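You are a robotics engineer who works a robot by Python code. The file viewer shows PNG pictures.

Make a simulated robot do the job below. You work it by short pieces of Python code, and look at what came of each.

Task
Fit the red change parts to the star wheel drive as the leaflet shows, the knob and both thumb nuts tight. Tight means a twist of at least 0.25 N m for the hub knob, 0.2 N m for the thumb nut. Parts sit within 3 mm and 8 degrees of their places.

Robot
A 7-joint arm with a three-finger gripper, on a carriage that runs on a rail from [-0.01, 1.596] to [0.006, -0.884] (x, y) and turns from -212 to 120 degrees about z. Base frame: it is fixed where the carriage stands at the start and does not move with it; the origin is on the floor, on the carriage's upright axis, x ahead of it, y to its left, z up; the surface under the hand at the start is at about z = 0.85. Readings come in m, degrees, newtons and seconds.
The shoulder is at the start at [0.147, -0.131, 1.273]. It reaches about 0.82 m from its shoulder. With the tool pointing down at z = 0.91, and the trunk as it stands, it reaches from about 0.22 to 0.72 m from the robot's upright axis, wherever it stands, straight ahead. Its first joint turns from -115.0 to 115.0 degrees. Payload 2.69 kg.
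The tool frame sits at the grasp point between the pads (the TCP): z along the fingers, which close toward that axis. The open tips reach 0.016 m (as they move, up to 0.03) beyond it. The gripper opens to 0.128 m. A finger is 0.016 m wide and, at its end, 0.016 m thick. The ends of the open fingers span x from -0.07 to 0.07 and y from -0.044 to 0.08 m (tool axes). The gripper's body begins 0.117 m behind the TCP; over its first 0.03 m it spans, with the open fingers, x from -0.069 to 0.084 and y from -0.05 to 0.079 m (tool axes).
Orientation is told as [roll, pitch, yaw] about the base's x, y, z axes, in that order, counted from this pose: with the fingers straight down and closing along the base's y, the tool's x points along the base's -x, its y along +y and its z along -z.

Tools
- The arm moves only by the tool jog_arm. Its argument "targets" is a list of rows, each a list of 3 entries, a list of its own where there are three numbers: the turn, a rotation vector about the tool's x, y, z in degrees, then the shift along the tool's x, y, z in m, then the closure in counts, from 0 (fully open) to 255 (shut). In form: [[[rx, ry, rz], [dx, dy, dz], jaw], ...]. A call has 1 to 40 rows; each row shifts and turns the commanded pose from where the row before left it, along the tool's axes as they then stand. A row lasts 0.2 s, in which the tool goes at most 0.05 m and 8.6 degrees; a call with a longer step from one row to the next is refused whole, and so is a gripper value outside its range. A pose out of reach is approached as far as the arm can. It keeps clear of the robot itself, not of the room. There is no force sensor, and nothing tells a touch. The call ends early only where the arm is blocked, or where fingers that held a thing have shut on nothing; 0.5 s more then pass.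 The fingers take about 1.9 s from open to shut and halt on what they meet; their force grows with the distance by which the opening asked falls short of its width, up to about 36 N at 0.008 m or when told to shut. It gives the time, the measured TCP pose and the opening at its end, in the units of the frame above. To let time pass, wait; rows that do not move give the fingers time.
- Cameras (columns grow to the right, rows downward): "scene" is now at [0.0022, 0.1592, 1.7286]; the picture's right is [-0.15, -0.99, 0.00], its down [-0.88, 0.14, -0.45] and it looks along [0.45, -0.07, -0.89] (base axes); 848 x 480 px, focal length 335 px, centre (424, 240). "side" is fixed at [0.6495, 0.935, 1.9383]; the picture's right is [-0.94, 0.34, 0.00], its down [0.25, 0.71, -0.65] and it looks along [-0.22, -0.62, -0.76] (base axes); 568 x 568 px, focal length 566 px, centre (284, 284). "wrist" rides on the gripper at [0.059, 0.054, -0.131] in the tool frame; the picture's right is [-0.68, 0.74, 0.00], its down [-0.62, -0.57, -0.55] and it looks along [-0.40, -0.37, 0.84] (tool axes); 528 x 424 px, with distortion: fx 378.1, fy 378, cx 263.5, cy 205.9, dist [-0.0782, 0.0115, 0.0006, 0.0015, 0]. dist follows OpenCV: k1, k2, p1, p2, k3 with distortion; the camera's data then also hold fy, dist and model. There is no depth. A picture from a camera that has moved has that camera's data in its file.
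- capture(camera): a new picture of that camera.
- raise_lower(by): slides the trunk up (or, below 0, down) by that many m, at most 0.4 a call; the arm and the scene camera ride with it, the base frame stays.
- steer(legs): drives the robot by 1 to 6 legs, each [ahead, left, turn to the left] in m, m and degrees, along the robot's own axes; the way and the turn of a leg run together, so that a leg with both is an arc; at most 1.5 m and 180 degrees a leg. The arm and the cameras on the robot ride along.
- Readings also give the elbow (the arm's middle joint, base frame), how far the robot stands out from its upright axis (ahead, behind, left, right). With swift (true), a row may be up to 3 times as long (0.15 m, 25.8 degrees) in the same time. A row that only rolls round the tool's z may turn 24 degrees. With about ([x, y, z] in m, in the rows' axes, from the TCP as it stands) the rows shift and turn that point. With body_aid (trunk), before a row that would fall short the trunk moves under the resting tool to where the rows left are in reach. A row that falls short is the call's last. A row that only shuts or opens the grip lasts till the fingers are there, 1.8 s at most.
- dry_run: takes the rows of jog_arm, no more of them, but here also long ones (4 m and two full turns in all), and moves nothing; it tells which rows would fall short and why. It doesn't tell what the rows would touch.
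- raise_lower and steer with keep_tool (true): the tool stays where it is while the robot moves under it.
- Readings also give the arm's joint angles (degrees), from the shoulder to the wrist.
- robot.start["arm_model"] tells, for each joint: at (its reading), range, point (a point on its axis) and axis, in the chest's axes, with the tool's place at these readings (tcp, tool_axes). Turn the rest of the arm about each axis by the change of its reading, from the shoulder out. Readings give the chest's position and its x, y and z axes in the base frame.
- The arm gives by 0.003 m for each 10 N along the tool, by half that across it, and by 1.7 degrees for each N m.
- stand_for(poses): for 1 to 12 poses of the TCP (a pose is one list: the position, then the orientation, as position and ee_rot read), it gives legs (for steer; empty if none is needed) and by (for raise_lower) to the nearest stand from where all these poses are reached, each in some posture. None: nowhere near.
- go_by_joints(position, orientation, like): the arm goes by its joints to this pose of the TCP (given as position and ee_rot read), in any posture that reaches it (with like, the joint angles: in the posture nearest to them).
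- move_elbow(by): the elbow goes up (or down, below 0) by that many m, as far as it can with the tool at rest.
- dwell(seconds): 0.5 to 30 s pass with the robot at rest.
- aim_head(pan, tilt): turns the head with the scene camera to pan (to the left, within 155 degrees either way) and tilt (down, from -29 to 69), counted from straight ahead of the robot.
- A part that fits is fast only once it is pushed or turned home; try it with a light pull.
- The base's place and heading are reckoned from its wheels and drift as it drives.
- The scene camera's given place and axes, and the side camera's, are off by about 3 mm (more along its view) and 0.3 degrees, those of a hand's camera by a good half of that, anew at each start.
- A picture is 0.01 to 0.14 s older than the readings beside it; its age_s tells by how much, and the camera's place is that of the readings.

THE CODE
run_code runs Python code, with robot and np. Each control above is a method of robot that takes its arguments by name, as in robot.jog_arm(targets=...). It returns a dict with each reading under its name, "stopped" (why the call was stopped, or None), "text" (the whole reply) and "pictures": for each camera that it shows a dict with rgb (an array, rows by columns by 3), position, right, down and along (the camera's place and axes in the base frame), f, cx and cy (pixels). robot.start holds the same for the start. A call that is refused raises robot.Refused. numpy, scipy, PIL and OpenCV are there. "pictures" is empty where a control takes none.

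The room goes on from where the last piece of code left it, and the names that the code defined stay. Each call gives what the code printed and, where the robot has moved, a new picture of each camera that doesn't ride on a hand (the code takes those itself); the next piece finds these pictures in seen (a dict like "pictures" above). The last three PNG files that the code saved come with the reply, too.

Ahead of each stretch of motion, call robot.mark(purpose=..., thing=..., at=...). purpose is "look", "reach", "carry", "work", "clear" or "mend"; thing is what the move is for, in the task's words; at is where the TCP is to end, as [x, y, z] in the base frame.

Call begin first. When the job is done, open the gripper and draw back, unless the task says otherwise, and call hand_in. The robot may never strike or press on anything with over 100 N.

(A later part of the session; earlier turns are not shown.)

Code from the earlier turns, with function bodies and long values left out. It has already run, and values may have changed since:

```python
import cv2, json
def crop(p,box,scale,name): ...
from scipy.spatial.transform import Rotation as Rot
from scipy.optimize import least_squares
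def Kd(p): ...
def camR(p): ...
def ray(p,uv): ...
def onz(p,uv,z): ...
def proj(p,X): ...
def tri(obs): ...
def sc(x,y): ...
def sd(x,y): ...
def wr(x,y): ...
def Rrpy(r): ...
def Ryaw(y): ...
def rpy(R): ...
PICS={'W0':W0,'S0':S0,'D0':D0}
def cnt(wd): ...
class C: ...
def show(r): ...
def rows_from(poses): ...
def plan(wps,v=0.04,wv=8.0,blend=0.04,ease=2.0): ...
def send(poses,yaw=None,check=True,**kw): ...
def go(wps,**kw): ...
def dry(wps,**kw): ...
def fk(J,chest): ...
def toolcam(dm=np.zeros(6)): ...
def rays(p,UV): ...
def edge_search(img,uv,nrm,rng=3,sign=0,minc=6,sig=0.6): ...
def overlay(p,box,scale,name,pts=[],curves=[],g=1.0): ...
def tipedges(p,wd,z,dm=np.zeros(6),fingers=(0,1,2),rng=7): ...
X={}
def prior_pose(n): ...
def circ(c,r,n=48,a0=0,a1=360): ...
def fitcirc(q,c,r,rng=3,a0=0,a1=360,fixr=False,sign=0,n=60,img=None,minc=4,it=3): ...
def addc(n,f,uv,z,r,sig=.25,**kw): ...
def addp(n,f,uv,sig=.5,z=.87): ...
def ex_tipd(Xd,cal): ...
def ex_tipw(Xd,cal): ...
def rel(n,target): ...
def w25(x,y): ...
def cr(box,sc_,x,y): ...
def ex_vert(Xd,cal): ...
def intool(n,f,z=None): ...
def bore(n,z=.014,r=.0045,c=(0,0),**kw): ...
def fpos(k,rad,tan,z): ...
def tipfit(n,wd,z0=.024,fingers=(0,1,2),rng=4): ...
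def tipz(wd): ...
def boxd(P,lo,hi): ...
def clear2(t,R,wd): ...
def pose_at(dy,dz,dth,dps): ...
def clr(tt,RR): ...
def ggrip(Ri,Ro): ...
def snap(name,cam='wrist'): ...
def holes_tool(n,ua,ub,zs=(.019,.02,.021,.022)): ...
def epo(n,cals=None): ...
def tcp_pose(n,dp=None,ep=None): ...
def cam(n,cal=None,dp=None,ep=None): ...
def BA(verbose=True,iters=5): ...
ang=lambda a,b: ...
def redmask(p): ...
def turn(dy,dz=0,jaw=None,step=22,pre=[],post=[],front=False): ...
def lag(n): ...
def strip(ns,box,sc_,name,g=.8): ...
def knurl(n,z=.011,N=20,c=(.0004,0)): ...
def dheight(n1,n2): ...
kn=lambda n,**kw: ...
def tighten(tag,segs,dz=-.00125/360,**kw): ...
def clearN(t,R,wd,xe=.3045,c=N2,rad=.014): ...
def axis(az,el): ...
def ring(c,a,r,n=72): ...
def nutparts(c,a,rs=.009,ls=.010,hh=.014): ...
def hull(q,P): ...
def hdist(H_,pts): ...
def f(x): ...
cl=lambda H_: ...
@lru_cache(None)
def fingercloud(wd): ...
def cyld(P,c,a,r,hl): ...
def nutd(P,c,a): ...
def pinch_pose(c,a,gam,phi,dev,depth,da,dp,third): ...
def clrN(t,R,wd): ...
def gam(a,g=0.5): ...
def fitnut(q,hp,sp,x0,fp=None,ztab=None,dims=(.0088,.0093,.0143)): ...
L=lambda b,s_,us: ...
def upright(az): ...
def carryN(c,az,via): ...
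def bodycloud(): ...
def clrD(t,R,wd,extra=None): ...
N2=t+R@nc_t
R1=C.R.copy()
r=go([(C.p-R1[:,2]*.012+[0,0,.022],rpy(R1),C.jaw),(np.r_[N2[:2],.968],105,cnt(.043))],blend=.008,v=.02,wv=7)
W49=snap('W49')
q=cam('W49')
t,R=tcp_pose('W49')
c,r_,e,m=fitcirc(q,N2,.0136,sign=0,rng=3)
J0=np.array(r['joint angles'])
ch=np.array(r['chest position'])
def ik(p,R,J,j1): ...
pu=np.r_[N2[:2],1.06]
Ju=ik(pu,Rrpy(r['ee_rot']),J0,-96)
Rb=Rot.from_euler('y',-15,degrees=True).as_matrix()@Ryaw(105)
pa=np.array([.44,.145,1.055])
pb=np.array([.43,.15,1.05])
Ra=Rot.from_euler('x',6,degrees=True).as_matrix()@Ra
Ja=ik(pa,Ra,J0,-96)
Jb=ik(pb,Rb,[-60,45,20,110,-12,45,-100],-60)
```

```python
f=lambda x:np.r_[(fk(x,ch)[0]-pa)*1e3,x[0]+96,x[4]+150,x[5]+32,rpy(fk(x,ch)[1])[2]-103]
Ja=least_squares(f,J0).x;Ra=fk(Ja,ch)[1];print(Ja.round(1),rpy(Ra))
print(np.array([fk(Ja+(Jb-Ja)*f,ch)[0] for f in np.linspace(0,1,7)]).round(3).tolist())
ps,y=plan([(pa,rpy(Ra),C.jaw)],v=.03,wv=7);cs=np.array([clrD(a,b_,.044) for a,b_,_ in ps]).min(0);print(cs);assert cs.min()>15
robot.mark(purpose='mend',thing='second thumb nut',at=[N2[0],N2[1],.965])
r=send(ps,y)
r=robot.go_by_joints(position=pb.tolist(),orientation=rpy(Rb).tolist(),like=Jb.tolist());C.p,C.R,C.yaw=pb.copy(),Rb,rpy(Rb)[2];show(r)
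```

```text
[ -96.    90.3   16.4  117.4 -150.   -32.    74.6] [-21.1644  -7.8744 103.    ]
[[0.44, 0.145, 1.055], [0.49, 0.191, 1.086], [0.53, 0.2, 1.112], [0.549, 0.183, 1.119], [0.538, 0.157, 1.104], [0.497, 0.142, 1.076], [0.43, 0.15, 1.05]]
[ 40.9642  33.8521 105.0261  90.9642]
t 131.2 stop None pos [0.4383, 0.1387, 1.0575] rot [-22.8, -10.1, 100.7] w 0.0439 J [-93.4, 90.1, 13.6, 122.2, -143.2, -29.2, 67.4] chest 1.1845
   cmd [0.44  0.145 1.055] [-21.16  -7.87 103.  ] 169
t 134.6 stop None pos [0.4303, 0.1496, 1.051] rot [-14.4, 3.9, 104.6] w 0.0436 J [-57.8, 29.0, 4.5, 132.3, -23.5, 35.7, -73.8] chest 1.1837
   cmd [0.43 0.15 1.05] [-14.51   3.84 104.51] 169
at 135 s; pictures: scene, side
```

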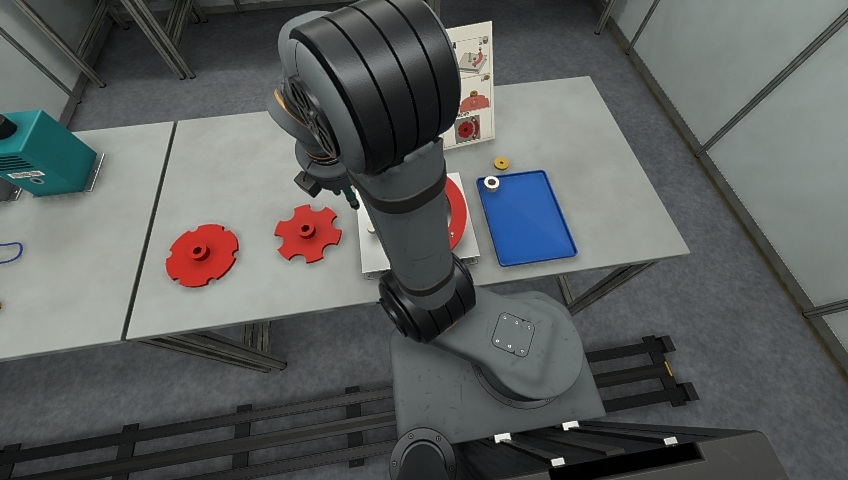

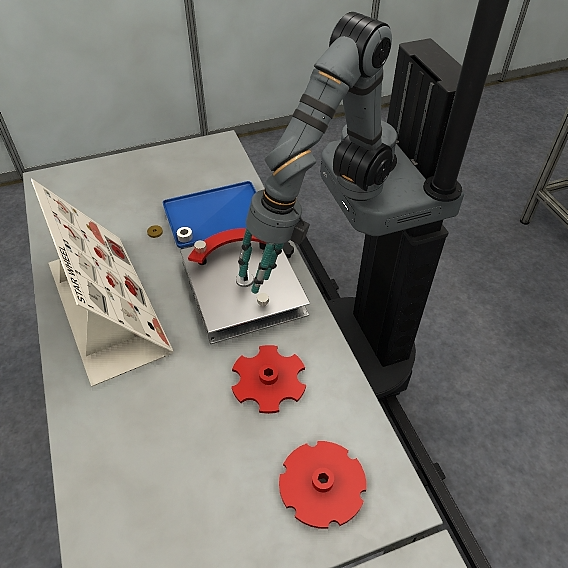

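```python
W50=snap('W50')
robot.mark(purpose='reach',thing='second thumb nut',at=[N2[0],N2[1],.9355])
r=go([(np.r_[N2[:2]+[.001,.001],1.0],118,C.jaw),(np.r_[N2[:2]+[.0007,.0007],.964],120,C.jaw)],blend=.02,v=.025,wv=7)
W51=snap('W51');q=cam('W51');t,R=tcp_pose('W51');crop(gam(W51['rgb'],.9),(0,0,528,424),2,'a.png')
c,r_,e,m=fitcirc(q,N2,.0136,sign=0,rng=3);print(c,r_,m,N2,C.p-t,rpy(R))
if np.linalg.norm(c-N2)<.002 and m<.25 and abs(r_-.0135)<.0004:
    tg=rel('W51',c+[0,0,.012])
    ps,y=plan([(tg,120,cnt(0.039))],v=0.012,ease=1.5);ps.append((tg,Ryaw(120),cnt(0.021)))
    r=send(ps,y)
    W52=snap('W52');t=tcp_pose('W52')[0];nz=t[2]-N2[2];print(nz);bore('W52',nz,.0136,sign=0,a0=110,a1=400);crop(gam(W52['rgb'],.8),(215,110,315,220),8,'b.png')
```

```text
t 136.5 stop None pos [0.4101, 0.1232, 0.9636] rot [0.2, 0.0, 120.2] w 0.0436 J [-44.8, 19.8, 20.4, 134.7, -7.3, 29.0, -102.7] chest 1.1837
   cmd [0.4103 0.1222 0.964 ] [  0.   0. 120.] 169
[0.4092 0.1215 0.9247] 0.013784739436371256 0.332675884402585 [0.4096 0.1215 0.9247] [ 0.0008 -0.0009 -0.0004] [  0.1743  -0.0165 120.2542]
at 136 s; pictures: scene, side, a.png
```

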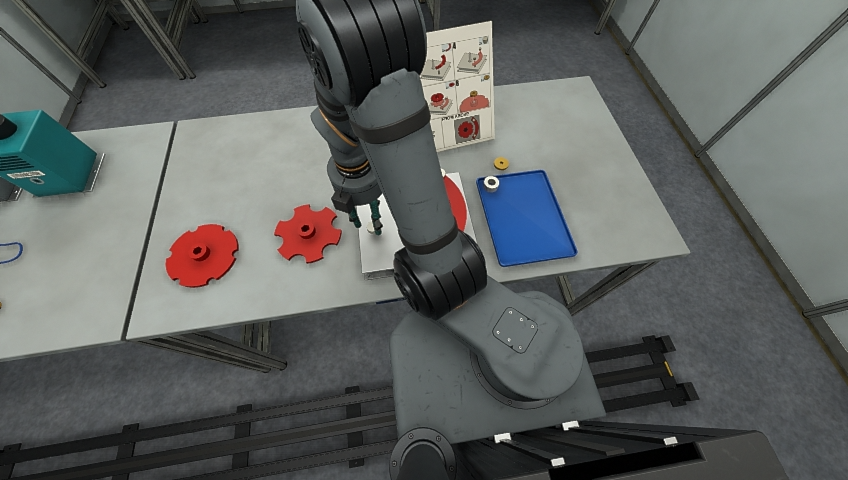

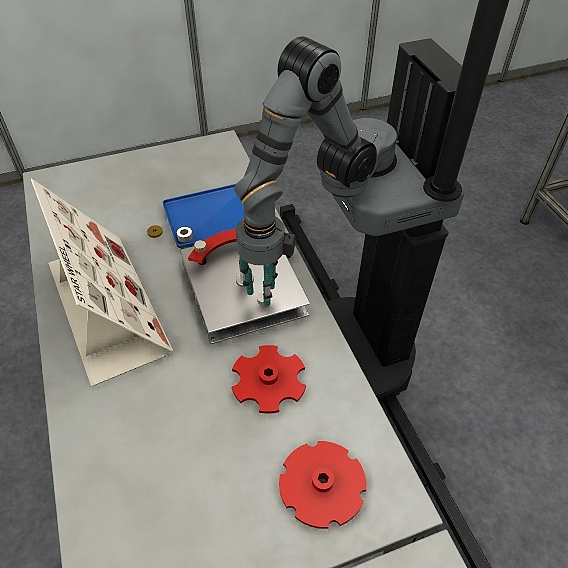

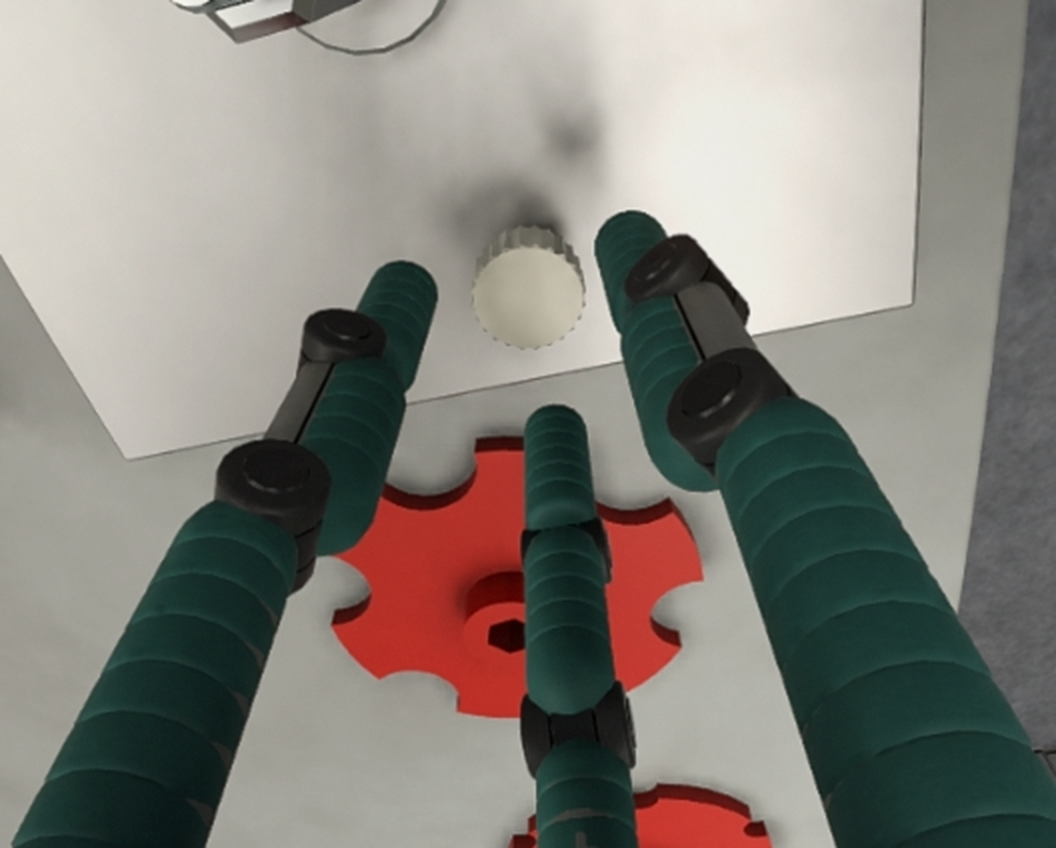

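```python
tg=rel('W51',c+[0,.0005,.0125])
ps,y=plan([(tg,120,cnt(0.039))],v=0.012,ease=1.5);ps.append((tg,Ryaw(120),cnt(0.021)))
r=send(ps,y)
W52=snap('W52');t=tcp_pose('W52')[0];nz=t[2]-N2[2];print(nz);bore('W52',nz,.0136,sign=0,a0=110,a1=400)
if 0.025<r['gripper_width']<0.0285:
    SN=X['stud near top'];robot.mark(purpose='carry',thing='second thumb nut',at=[SN[0],SN[1],0.981])
    ps,y=plan([(tg+[-.01,0,.06],120,C.jaw),([.335,.06,1.025],120,C.jaw),([SN[0]+.0008,SN[1],1.02],120,C.jaw)],blend=[.03,.05],v=.03)
    cs=np.array([clrD(a,b_,.0265) for a,b_,_ in ps]).min(0);print(cs);assert cs[1]>15
    r=send(ps,y)
    W53=snap('W53');crop(W53,(0,0,528,424),2,'a.png');crop(gam(W53['rgb'],.8),(215,90,315,220),8,'b.png')
```

```text
t 138.8 stop None pos [0.4102, 0.122, 0.9354] rot [0.2, 0.0, 120.2] w 0.027 J [-44.9, 20.4, 25.7, 136.1, -5.3, 21.2, -101.0] chest 1.1837
   cmd [0.41   0.1212 0.9368] [  0.   0. 120.] 213
0.011432487109224954
W52 held [0.0007 0.0005 0.0114] 0.01345 0.28 46
[12.7562 23.758  24.5667 62.7562]
t 141.5 stop None pos [0.35, -0.0578, 1.0201] rot [0.0, -0.1, 120.0] w 0.0265 J [-54.4, 78.2, 2.9, 141.2, -10.8, 41.7, -154.8] chest 1.1837
   cmd [ 0.3499 -0.0588  1.02  ] [  0.   0. 120.] 213
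at 142 s; pictures: scene, side, a.png, b.png
```

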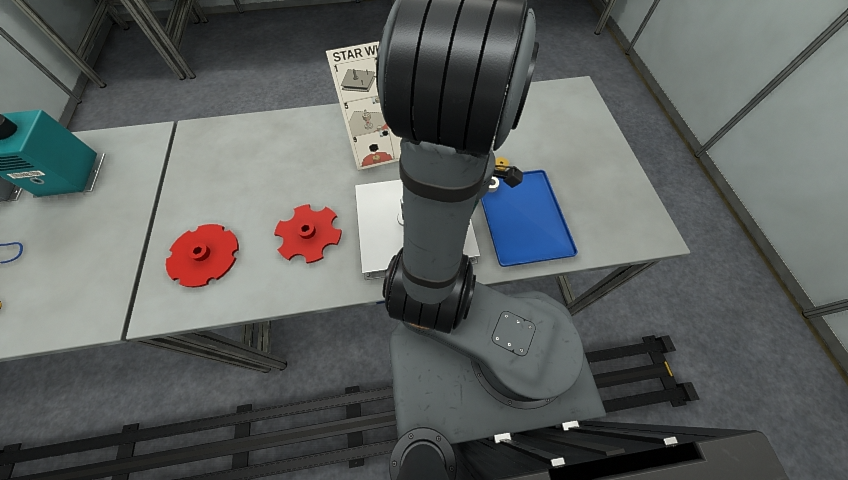

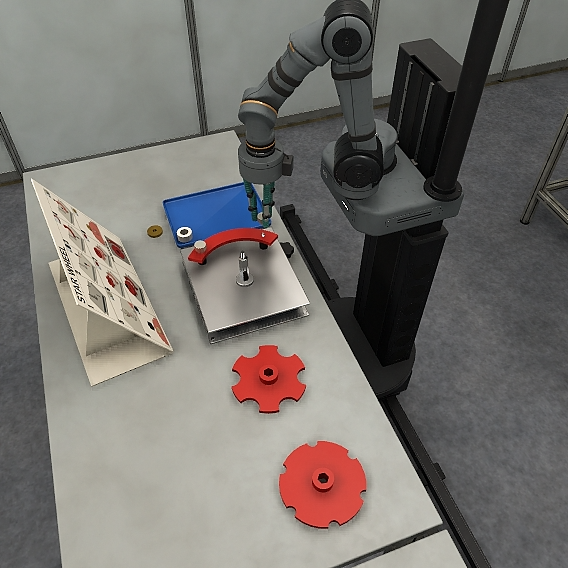

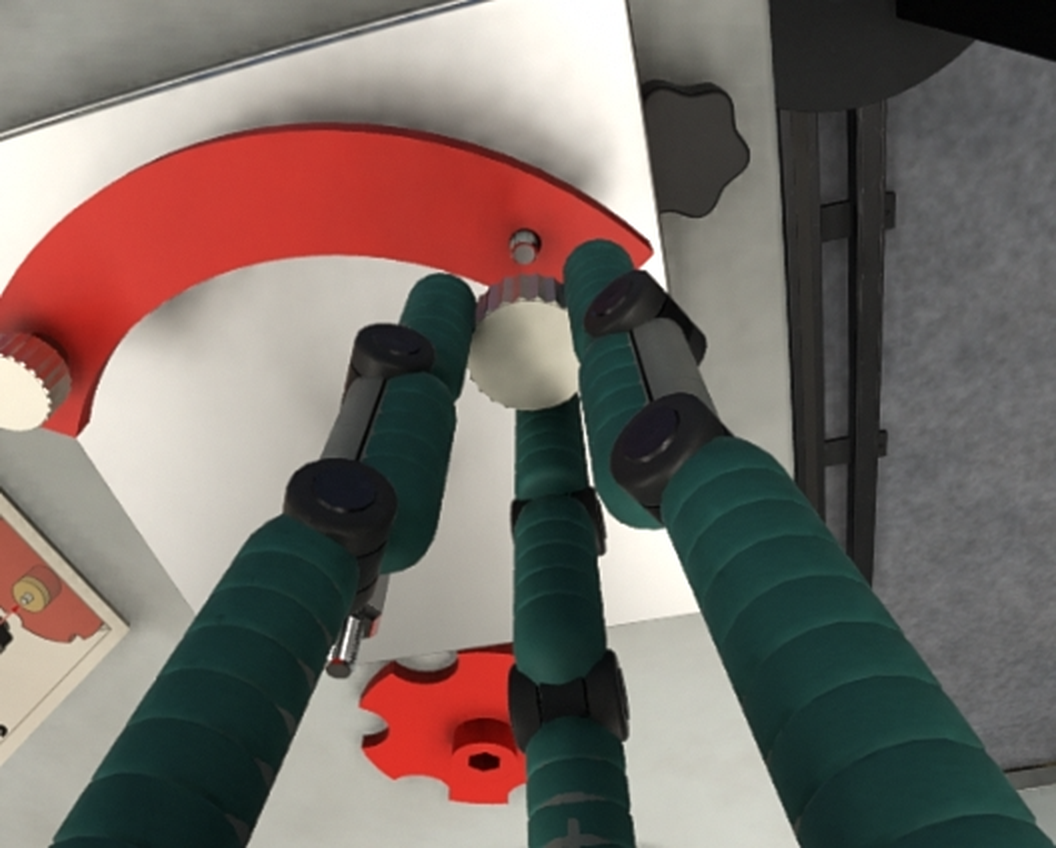

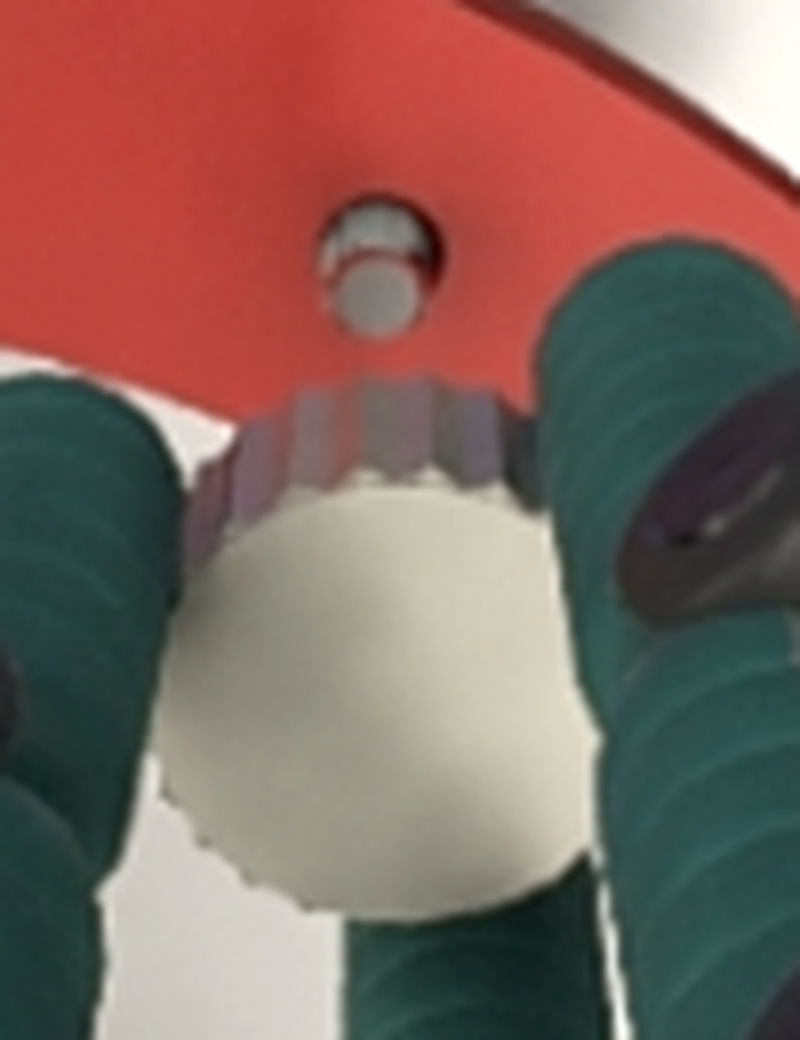

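```python
addc('W53','stud near top',cr((215,90),8,377,299),.947,.003,sign=-1,rng=1.5,img=W53['rgb'][...,1])
addp('W51','c near left',wr(911,304),.6);addp('W51','c far left',wr(128,459),.5);addp('W49','c near left',wr(928,181),.6)
addc('W49','shaft top',wr(57,153),1.005,.004,sign=-1,rng=3,a0=160,a1=330,sig=.4);addp('W53','shaft top',wr(338,668),.5)
addp('W49','wheel1 top',wr(636,600),.4);addp('W53','wheel1 top',wr(483.5,761),.4)
BA(['stud near top','shaft top','wheel1 top'])
t,R=tcp_pose('W53');print(t-C.p,intool('W53','stud near top'));SN=X['stud near top']
tg=rel('W53',SN+[0,0,.0365-.002]);tg[:2]+=[.0002,.0002];print(tg)
assert np.linalg.norm(tg[:2]-C.p[:2])<.003
r=go([(tg,125,C.jaw)],v=.012,ease=2.5);snap('W54');lag('W54')
robot.mark(purpose='work',thing='second thumb nut',at=(tg-[0,0,.006]).tolist())
r=turn(-320,-0.0032,jaw=207,front=True)
snap('W55');lag('W55');strip(['W54','W55'],(225,125,300,215),10,'a.png');crop(PICS['W55'],(0,0,528,424),2,'b.png')
```

```text
W53 stud near top [ 0.3502 -0.0581  0.947 ] r 0.0028 res 0.11 n 60
W49 shaft top [0.4286 0.0394 1.005 ] r 0.0038 res 0.08 n 44
chi2 108.1 n 159
W [1.09 0.25 0.16] [ 0.118 -0.205 -0.045] sd [0.22 0.21 0.34]
E1 [-0.43 -0.58  0.01] [ 0.    -0.     0.019] sd [0.33 0.53 0.1 ]
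shaft top        [0.4297 0.0385 1.0029] [0.43 0.42 0.6 ] 4 {}
stud near top    [ 0.3491 -0.0587  0.9481] [0.24 0.25 0.44] 8 {}
wheel1 top       [0.4539 0.2922 0.8795] [0.65 0.86 0.82] 4 {}
[-0.002   0.0006  0.0006] [ 0.0012 -0.0009  0.0725]
[ 0.3514 -0.0591  0.982 ]
t 143.1 stop None pos [0.3516, -0.0576, 0.9828] rot [0.1, 0.0, 125.1] w 0.0265 J [-64.1, 88.5, 14.2, 138.0, -8.6, 32.3, -157.3] chest 1.183
   cmd [ 0.3514 -0.0591  0.982 ] [  0.   0. 125.] 213
W54 tcp [ 0.3506 -0.0583  0.9839] off mm [-0.8  0.8  1.9] lag [-0.14  0.04  0.07]
t 146.7 stop None pos [0.3502, -0.0588, 0.9804] rot [-0.3, 0.0, 165.1] w 0.0267 J [-67.9, 93.0, 15.7, 135.9, -7.8, 33.0, 160.9] chest 1.1812
   cmd [ 0.3514 -0.0591  0.9788] [  0.   0. 165.] 207
W55 tcp [ 0.3489 -0.0597  0.9802] off mm [-2.5 -0.6  1.4] lag [ 0.29 -0.03  0.11]
at 147 s; pictures: scene, side, a.png, b.png
```

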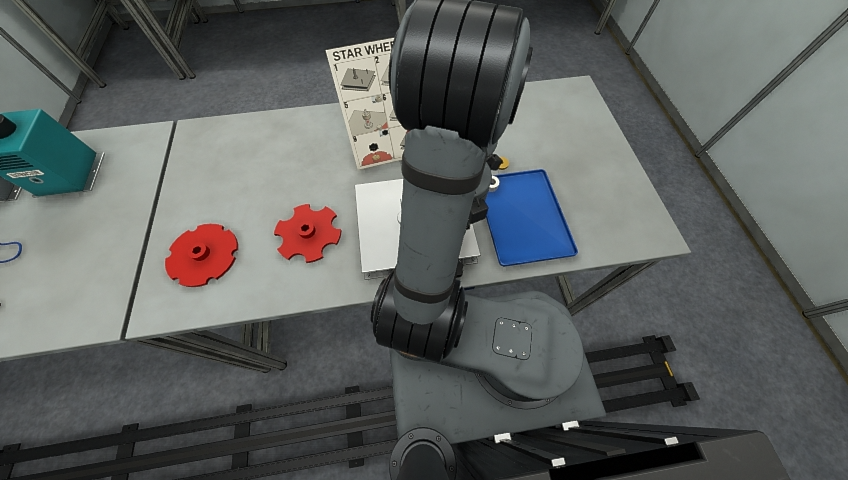

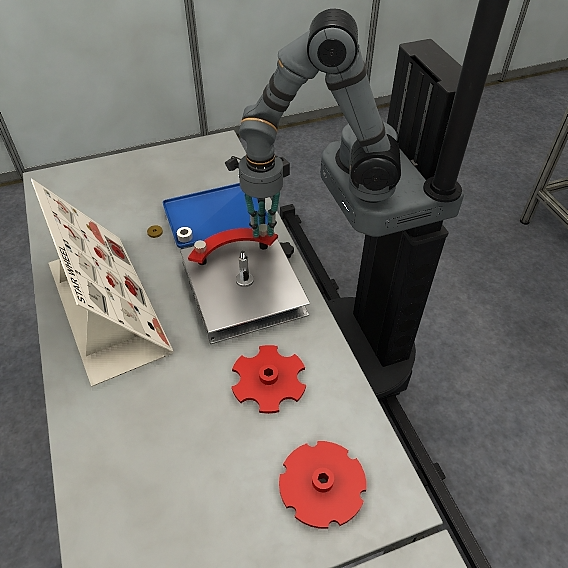

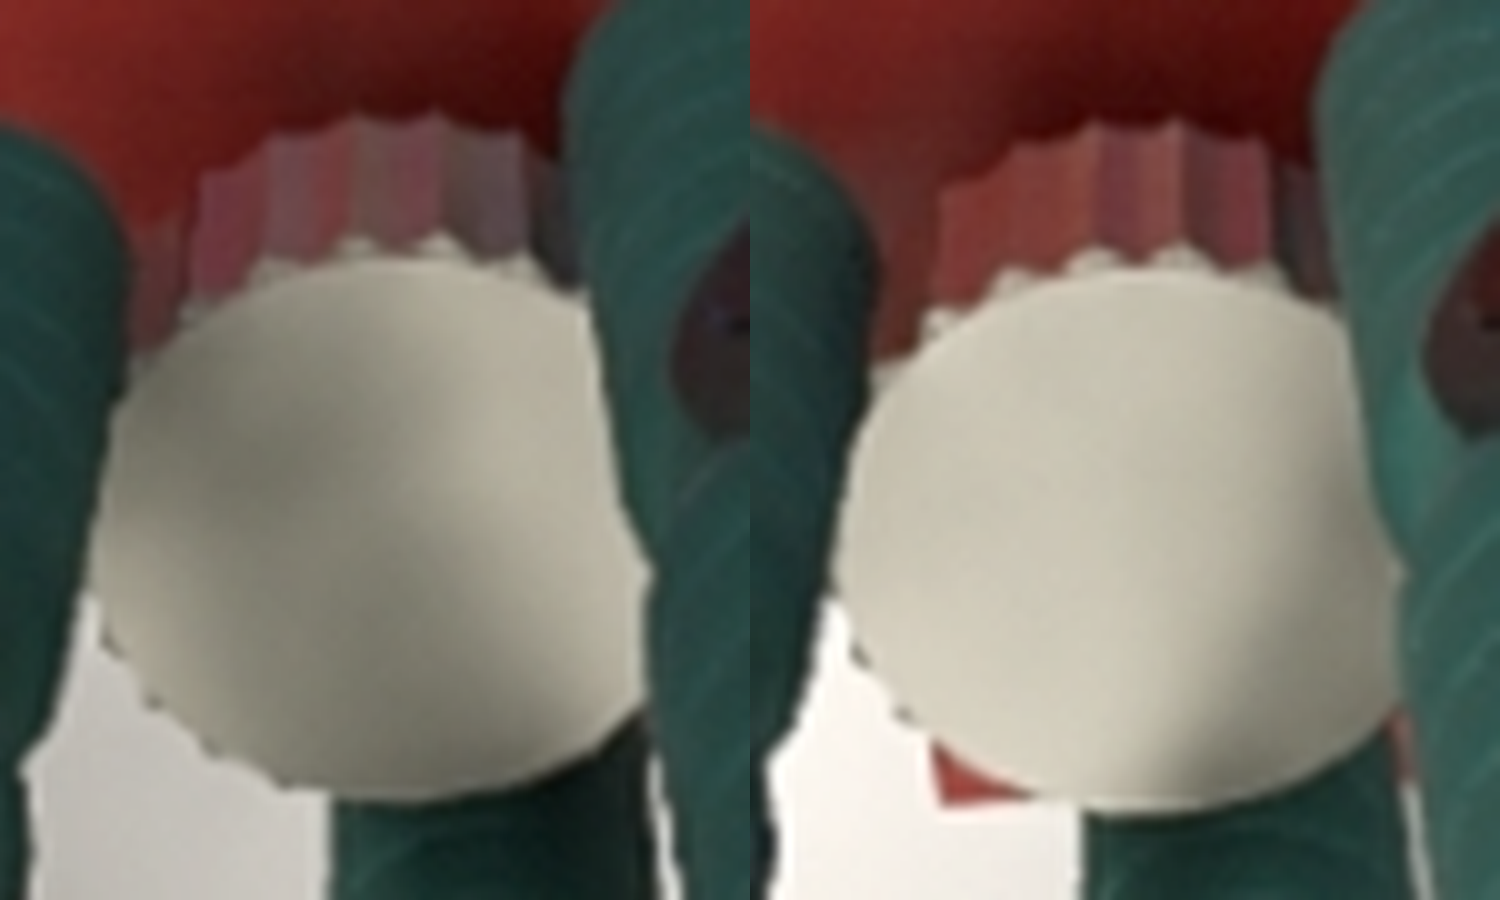

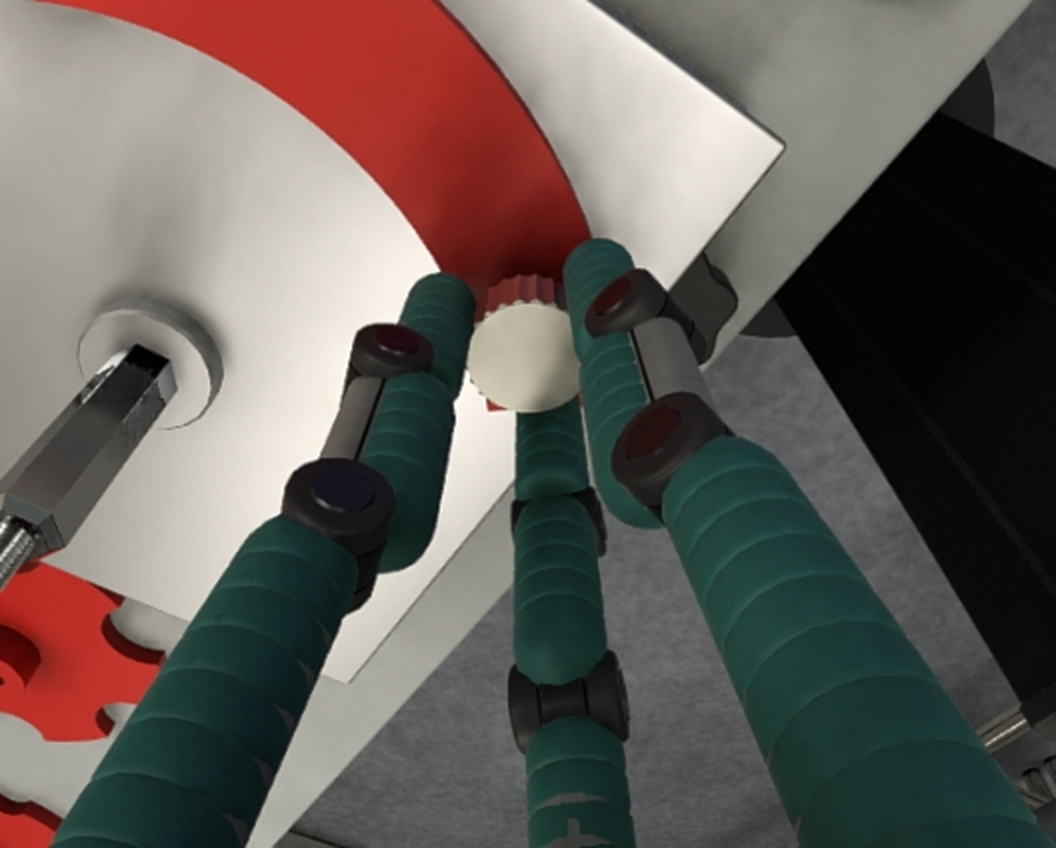

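```python
def turn(dy,dz=0,jaw=None,step=22,pre=[],post=[],front=False,dxy=(0,0)):
    jaw=C.jaw if jaw is None else jaw
    n=int(np.ceil(abs(dy)/step))+1;w_=np.ones(n);w_[0]=w_[-1]=.5;f=np.cumsum(w_)/w_.sum()
    fz=np.minimum(1,.5*np.minimum(1,f*6)+.5*f) if front else f
    ps=[(C.p.copy(),C.R,j) for j in pre]+[(C.p+[dxy[0]*a,dxy[1]*a,dz*b],Ryaw(C.yaw+dy*a),jaw) for a,b in zip(f,fz)]
    ps+=[(ps[-1][0],ps[-1][1],j) for j in post]
    return send(ps,C.yaw+dy)
for i in range(3):
    r=turn(320,0,jaw=cnt(.035),pre=[cnt(.035)],post=[207],dxy=(-.0009,.0002) if i==0 else(0,0),step=23)
    a='W56_%d'%i;snap(a);lag(a)
    r=turn(-320,-0.0012,step=23);b='W57_%d'%i;snap(b);l=lag(b);dk=(kn(b)-kn(a)+7.5)%15-7.5;print('slip',dk)
    if l>.5 or abs(dk)>3.5 or not .025<r['gripper_width']<.028:break
strip([a,b],(225,125,300,215),10,'a.png')
a_,b_=dheight('W55',b);pts=np.float32([wr(783,147),wr(348,682),wr(48,552)]).reshape(-1,1,2);p2,_,_=cv2.calcOpticalFlowPyrLK(a_,b_,pts,None,winSize=(21,21),maxLevel=3);print((p2-pts)[:,0])
```

```text
t 151.0 stop None pos [0.349, -0.0591, 0.9788] rot [0.2, 0.2, 125.4] w 0.0267 J [-68.4, 92.8, 16.5, 135.9, -8.5, 32.0, -157.6] chest 1.183
   cmd [ 0.3505 -0.0589  0.9788] [  0.   0. 125.] 207
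W56_0 tcp [ 0.3484 -0.0591  0.9794] off mm [-2.1 -0.1  0.7] lag [-0.19  0.05  0.38]
t 154.4 stop None pos [0.349, -0.0586, 0.9776] rot [-0.3, 0.0, 165.0] w 0.0263 J [-72.2, 96.9, 18.3, 133.6, -8.0, 32.5, 161.7] chest 1.1847
   cmd [ 0.3505 -0.0589  0.9776] [  0.   0. 165.] 207
W57_0 tcp [ 0.3482 -0.0591  0.9782] off mm [-2.2 -0.2  0.7] lag [ 0.16 -0.07  0.06]
slip -4.105063315720194
[[ 0.683   1.065 ]
 [ 0.0632  2.5738]
 [-1.0488  3.3366]]
at 154 s; pictures: scene, side, a.png
```

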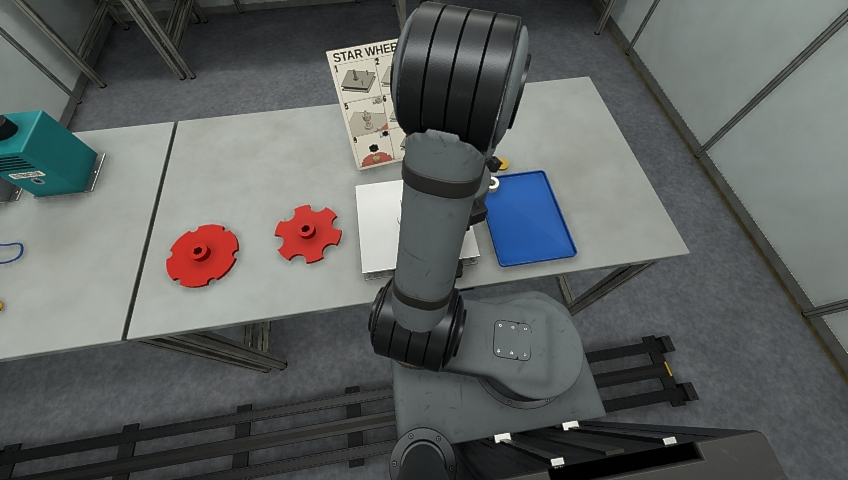

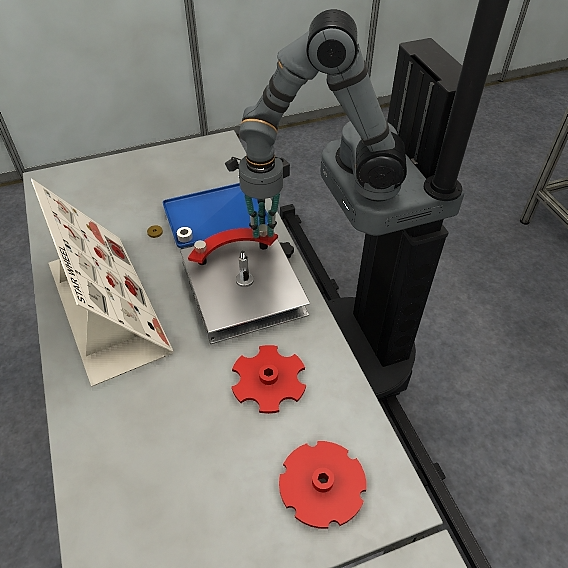

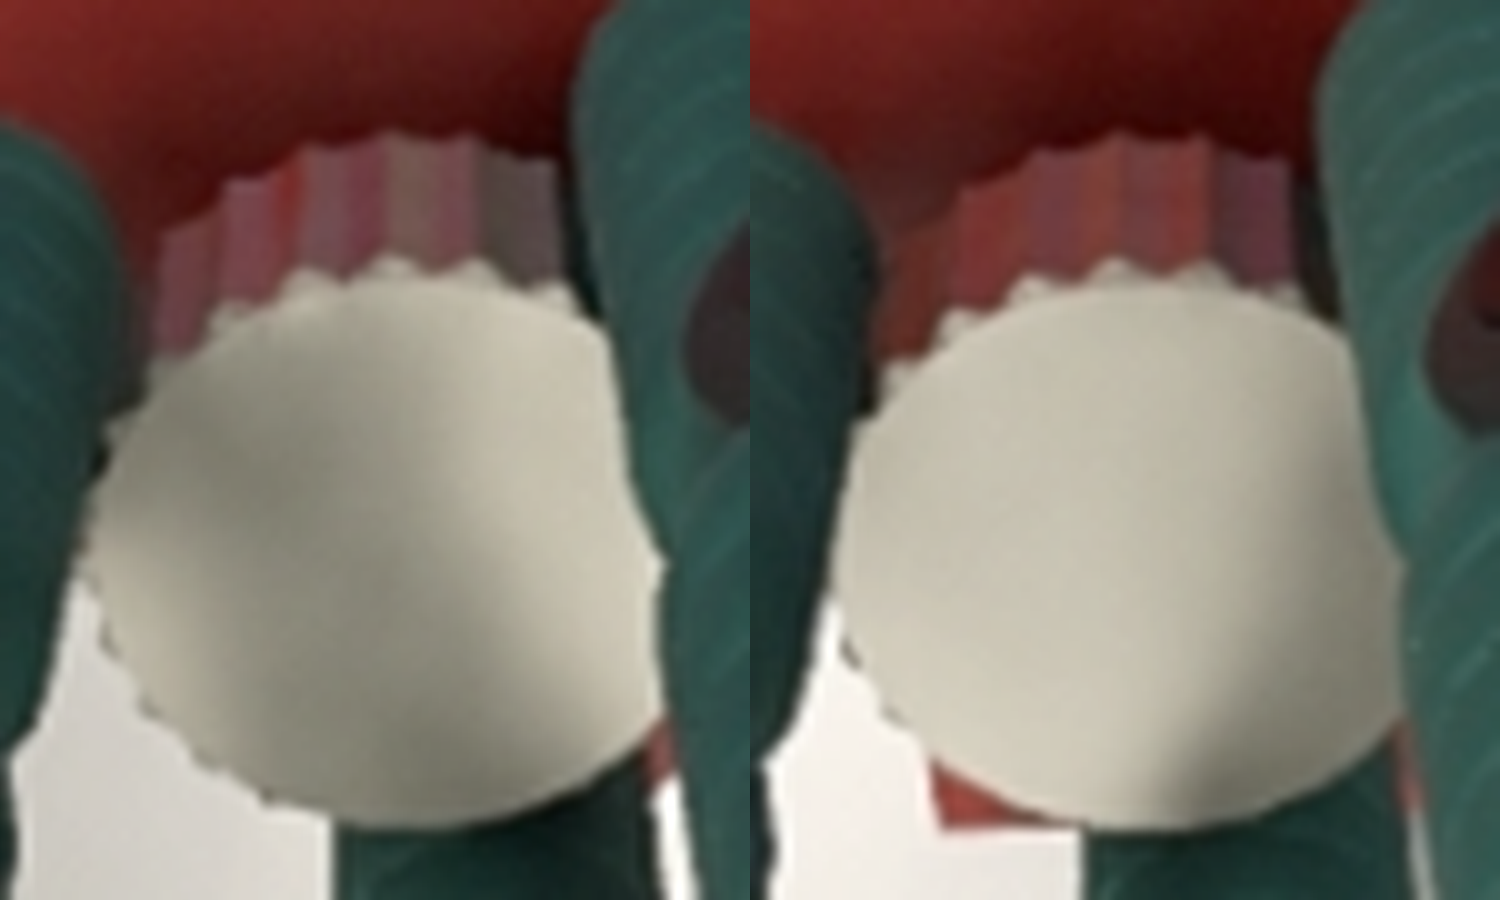

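```python
for i in(1,2):
    r=turn(320,0.0003 if i==1 else 0,jaw=cnt(.035),pre=[cnt(.035)],post=[207],dxy=(.0005,.0001) if i==1 else(0,0),step=23)
    a='W56_%d'%i;snap(a);lag(a)
    r=turn(-320,-0.0011,step=23);b='W57_%d'%i;snap(b);l=lag(b);dk=(kn(b)-kn(a)+7.5)%15-7.5;print('slip',dk)
    if l>.5 or not .025<r['gripper_width']<.028:break
strip([a,b],(225,125,300,215),10,'a.png')
a_,b_=dheight('W55',b);p2,_,_=cv2.calcOpticalFlowPyrLK(a_,b_,pts,None,winSize=(21,21),maxLevel=3);print((p2-pts)[:,0])
```

```text
t 158.7 stop None pos [0.3497, -0.0596, 0.9788] rot [0.1, -0.3, 125.3] w 0.0268 J [-65.7, 90.4, 15.7, 137.4, -7.9, 31.5, -158.2] chest 1.1832
   cmd [ 0.351  -0.0588  0.9779] [  0.   0. 125.] 207
W56_1 tcp [ 0.3493 -0.0592  0.9788] off mm [-1.7 -0.4  1. ] lag [0.17 0.22 0.35]
t 162.1 stop None pos [0.3491, -0.0591, 0.9781] rot [-0.1, -0.3, 164.8] w 0.0267 J [-70.2, 94.8, 17.6, 134.7, -8.2, 32.4, 162.2] chest 1.1834
   cmd [ 0.351  -0.0588  0.9768] [  0.   0. 165.] 207
W57_1 tcp [ 0.3481 -0.0593  0.978 ] off mm [-2.8 -0.5  1.3] lag [ 0.13  0.21 -0.14]
slip -3.4935946906075657
t 166.9 stop None pos [0.3491, -0.0589, 0.9777] rot [0.1, -0.1, 125.1] w 0.0267 J [-68.8, 93.5, 17.3, 135.9, -7.7, 31.0, -157.9] chest 1.1854
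   cmd [ 0.351  -0.0588  0.9768] [  0.   0. 125.] 207
W56_2 tcp [ 0.348  -0.0593  0.977 ] off mm [-3.  -0.5  0.2] lag [0.06 0.03 0.15]
t 170.3 stop None pos [0.3482, -0.0585, 0.9754] rot [-0.1, -0.2, 164.9] w 0.0262 J [-71.2, 95.8, 18.4, 134.2, -8.0, 32.0, 162.1] chest 1.1833
   cmd [ 0.351  -0.0588  0.9757] [  0.   0. 165.] 207
W57_2 tcp [ 0.3484 -0.059   0.9757] off mm [-2.6 -0.2  0. ] lag [ 0.15  0.11 -0.03]
slip -1.8614436362415283
[[ 1.485   1.2718]
 [ 0.0318  4.6711]
 [-1.8381  6.1284]]
at 170 s; pictures: scene, side, a.png
```

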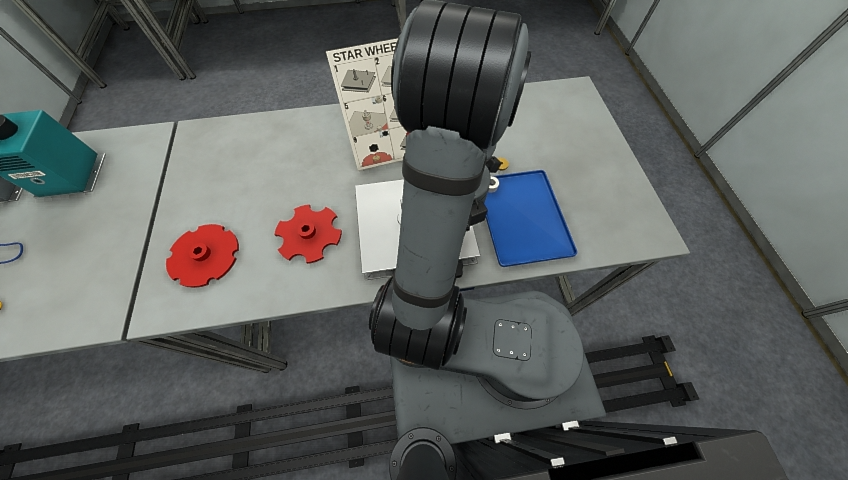

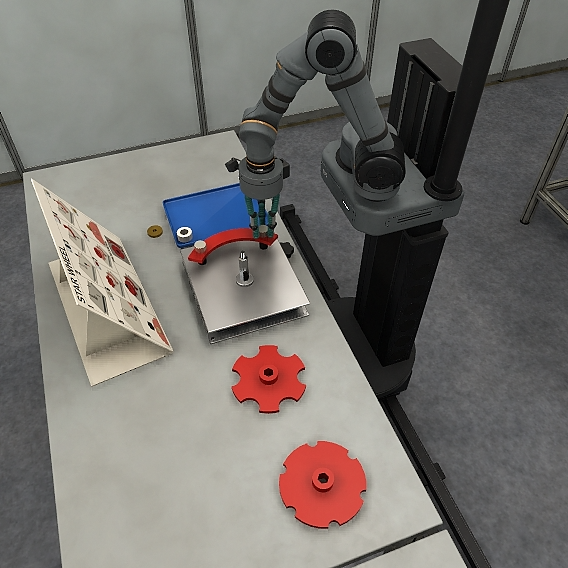

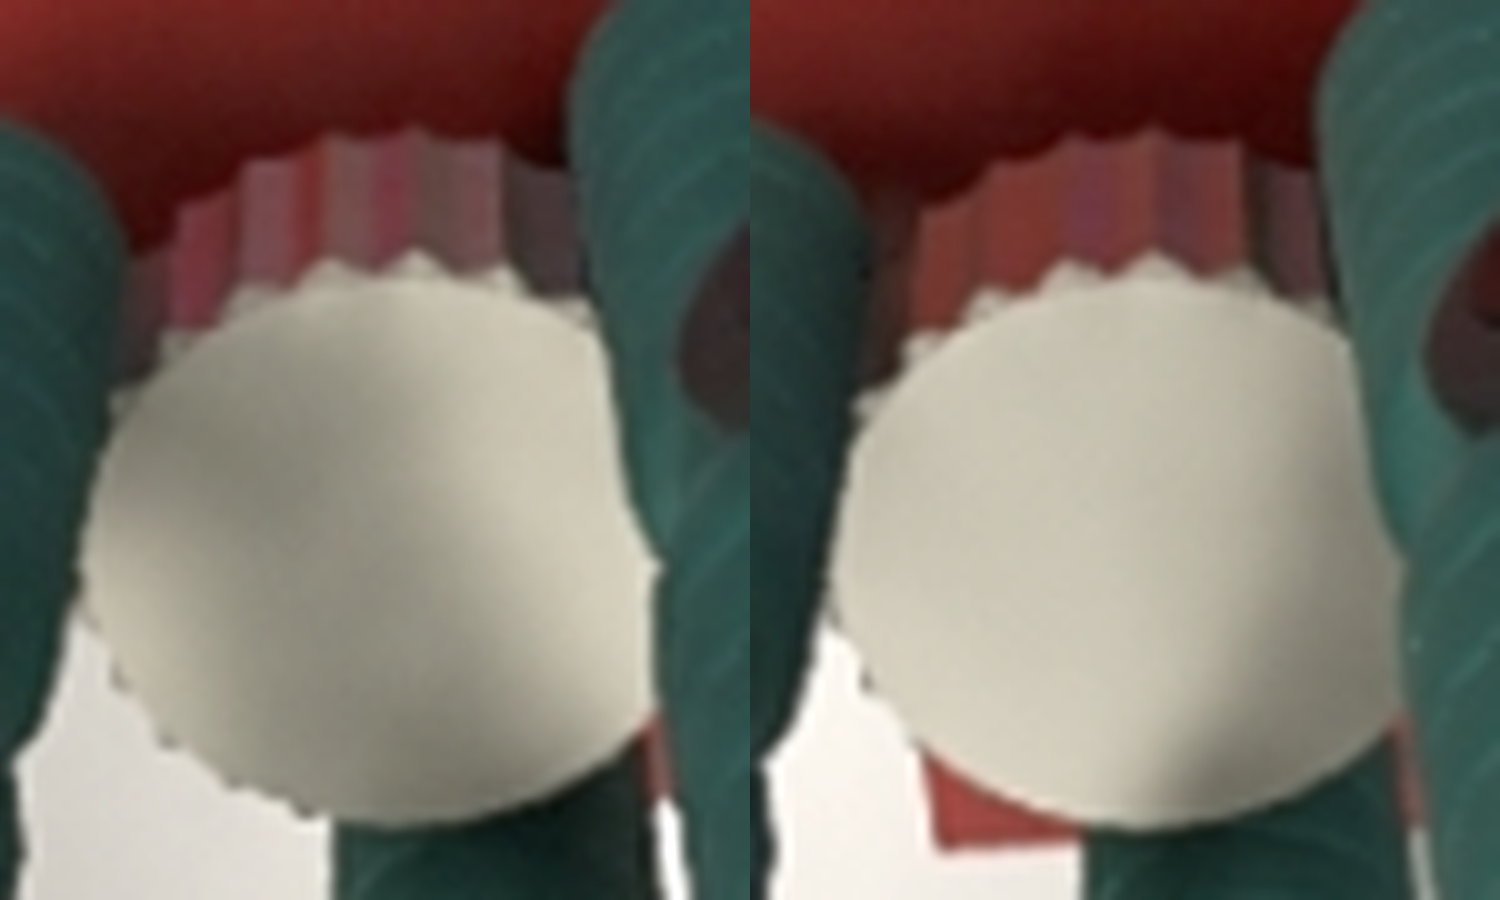

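```python
r=turn(320,0,jaw=cnt(.035),pre=[cnt(.035)],post=[225],step=23)
snap('W58');lag('W58');k0=kn('W58')
for i,dy in enumerate((-217,-37,-37,-29)):
    r=turn(dy,dy*.00125/360,step=22 if i==0 else 13);n='W58_%d'%i;snap(n);l=lag(n);k=kn(n);print('slip',round((k-k0+13.5)%15-13.5,1));k0=k
    if l>.65:break
strip(['W58',n],(225,125,300,215),10,'a.png')
```

```text
t 175.0 stop None pos [0.3483, -0.0585, 0.9752] rot [-0.1, -0.1, 125.0] w 0.0262 J [-66.6, 91.6, 16.5, 137.5, -7.1, 30.1, -158.0] chest 1.183
   cmd [ 0.351  -0.0588  0.9757] [  0.   0. 125.] 225
W58 tcp [ 0.3486 -0.0583  0.9755] off mm [-2.3  0.5 -0.2] lag [ 0.18 -0.08 -0.04]
t 177.6 stop None pos [0.3509, -0.0593, 0.9749] rot [-0.2, -0.1, -91.8] w 0.0262 J [-68.8, 93.2, 17.3, 135.7, -8.5, 31.5, 59.9] chest 1.1827
   cmd [ 0.351  -0.0588  0.9749] [  0.   0. -92.] 225
W58_0 tcp [ 0.3495 -0.0591  0.975 ] off mm [-1.4 -0.3  0.1] lag [-0.09  0.24  0.18]
slip 0.2
t 178.7 stop None pos [0.351, -0.0593, 0.9748] rot [-0.2, -0.1, -128.8] w 0.0262 J [-71.5, 96.0, 18.5, 133.9, -8.3, 32.3, 96.2] chest 1.1831
   cmd [ 0.351  -0.0588  0.9748] [   0.    0. -129.] 225
W58_1 tcp [ 0.3491 -0.0595  0.975 ] off mm [-1.8 -0.7  0.3] lag [0.08 0.26 0.18]
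slip -1.0
t 179.8 stop None pos [0.351, -0.0595, 0.9747] rot [-0.2, -0.1, -165.2] w 0.0262 J [-71.1, 95.6, 18.3, 134.3, -8.2, 31.9, 132.8] chest 1.1831
   cmd [ 0.351  -0.0588  0.9746] [   0.    0. -166.] 225
W58_2 tcp [ 0.3488 -0.0601  0.9749] off mm [-2.2 -1.3  0.3] lag [0.08 0.13 0.71]
slip -9.1
at 180 s; pictures: scene, side, a.png
```

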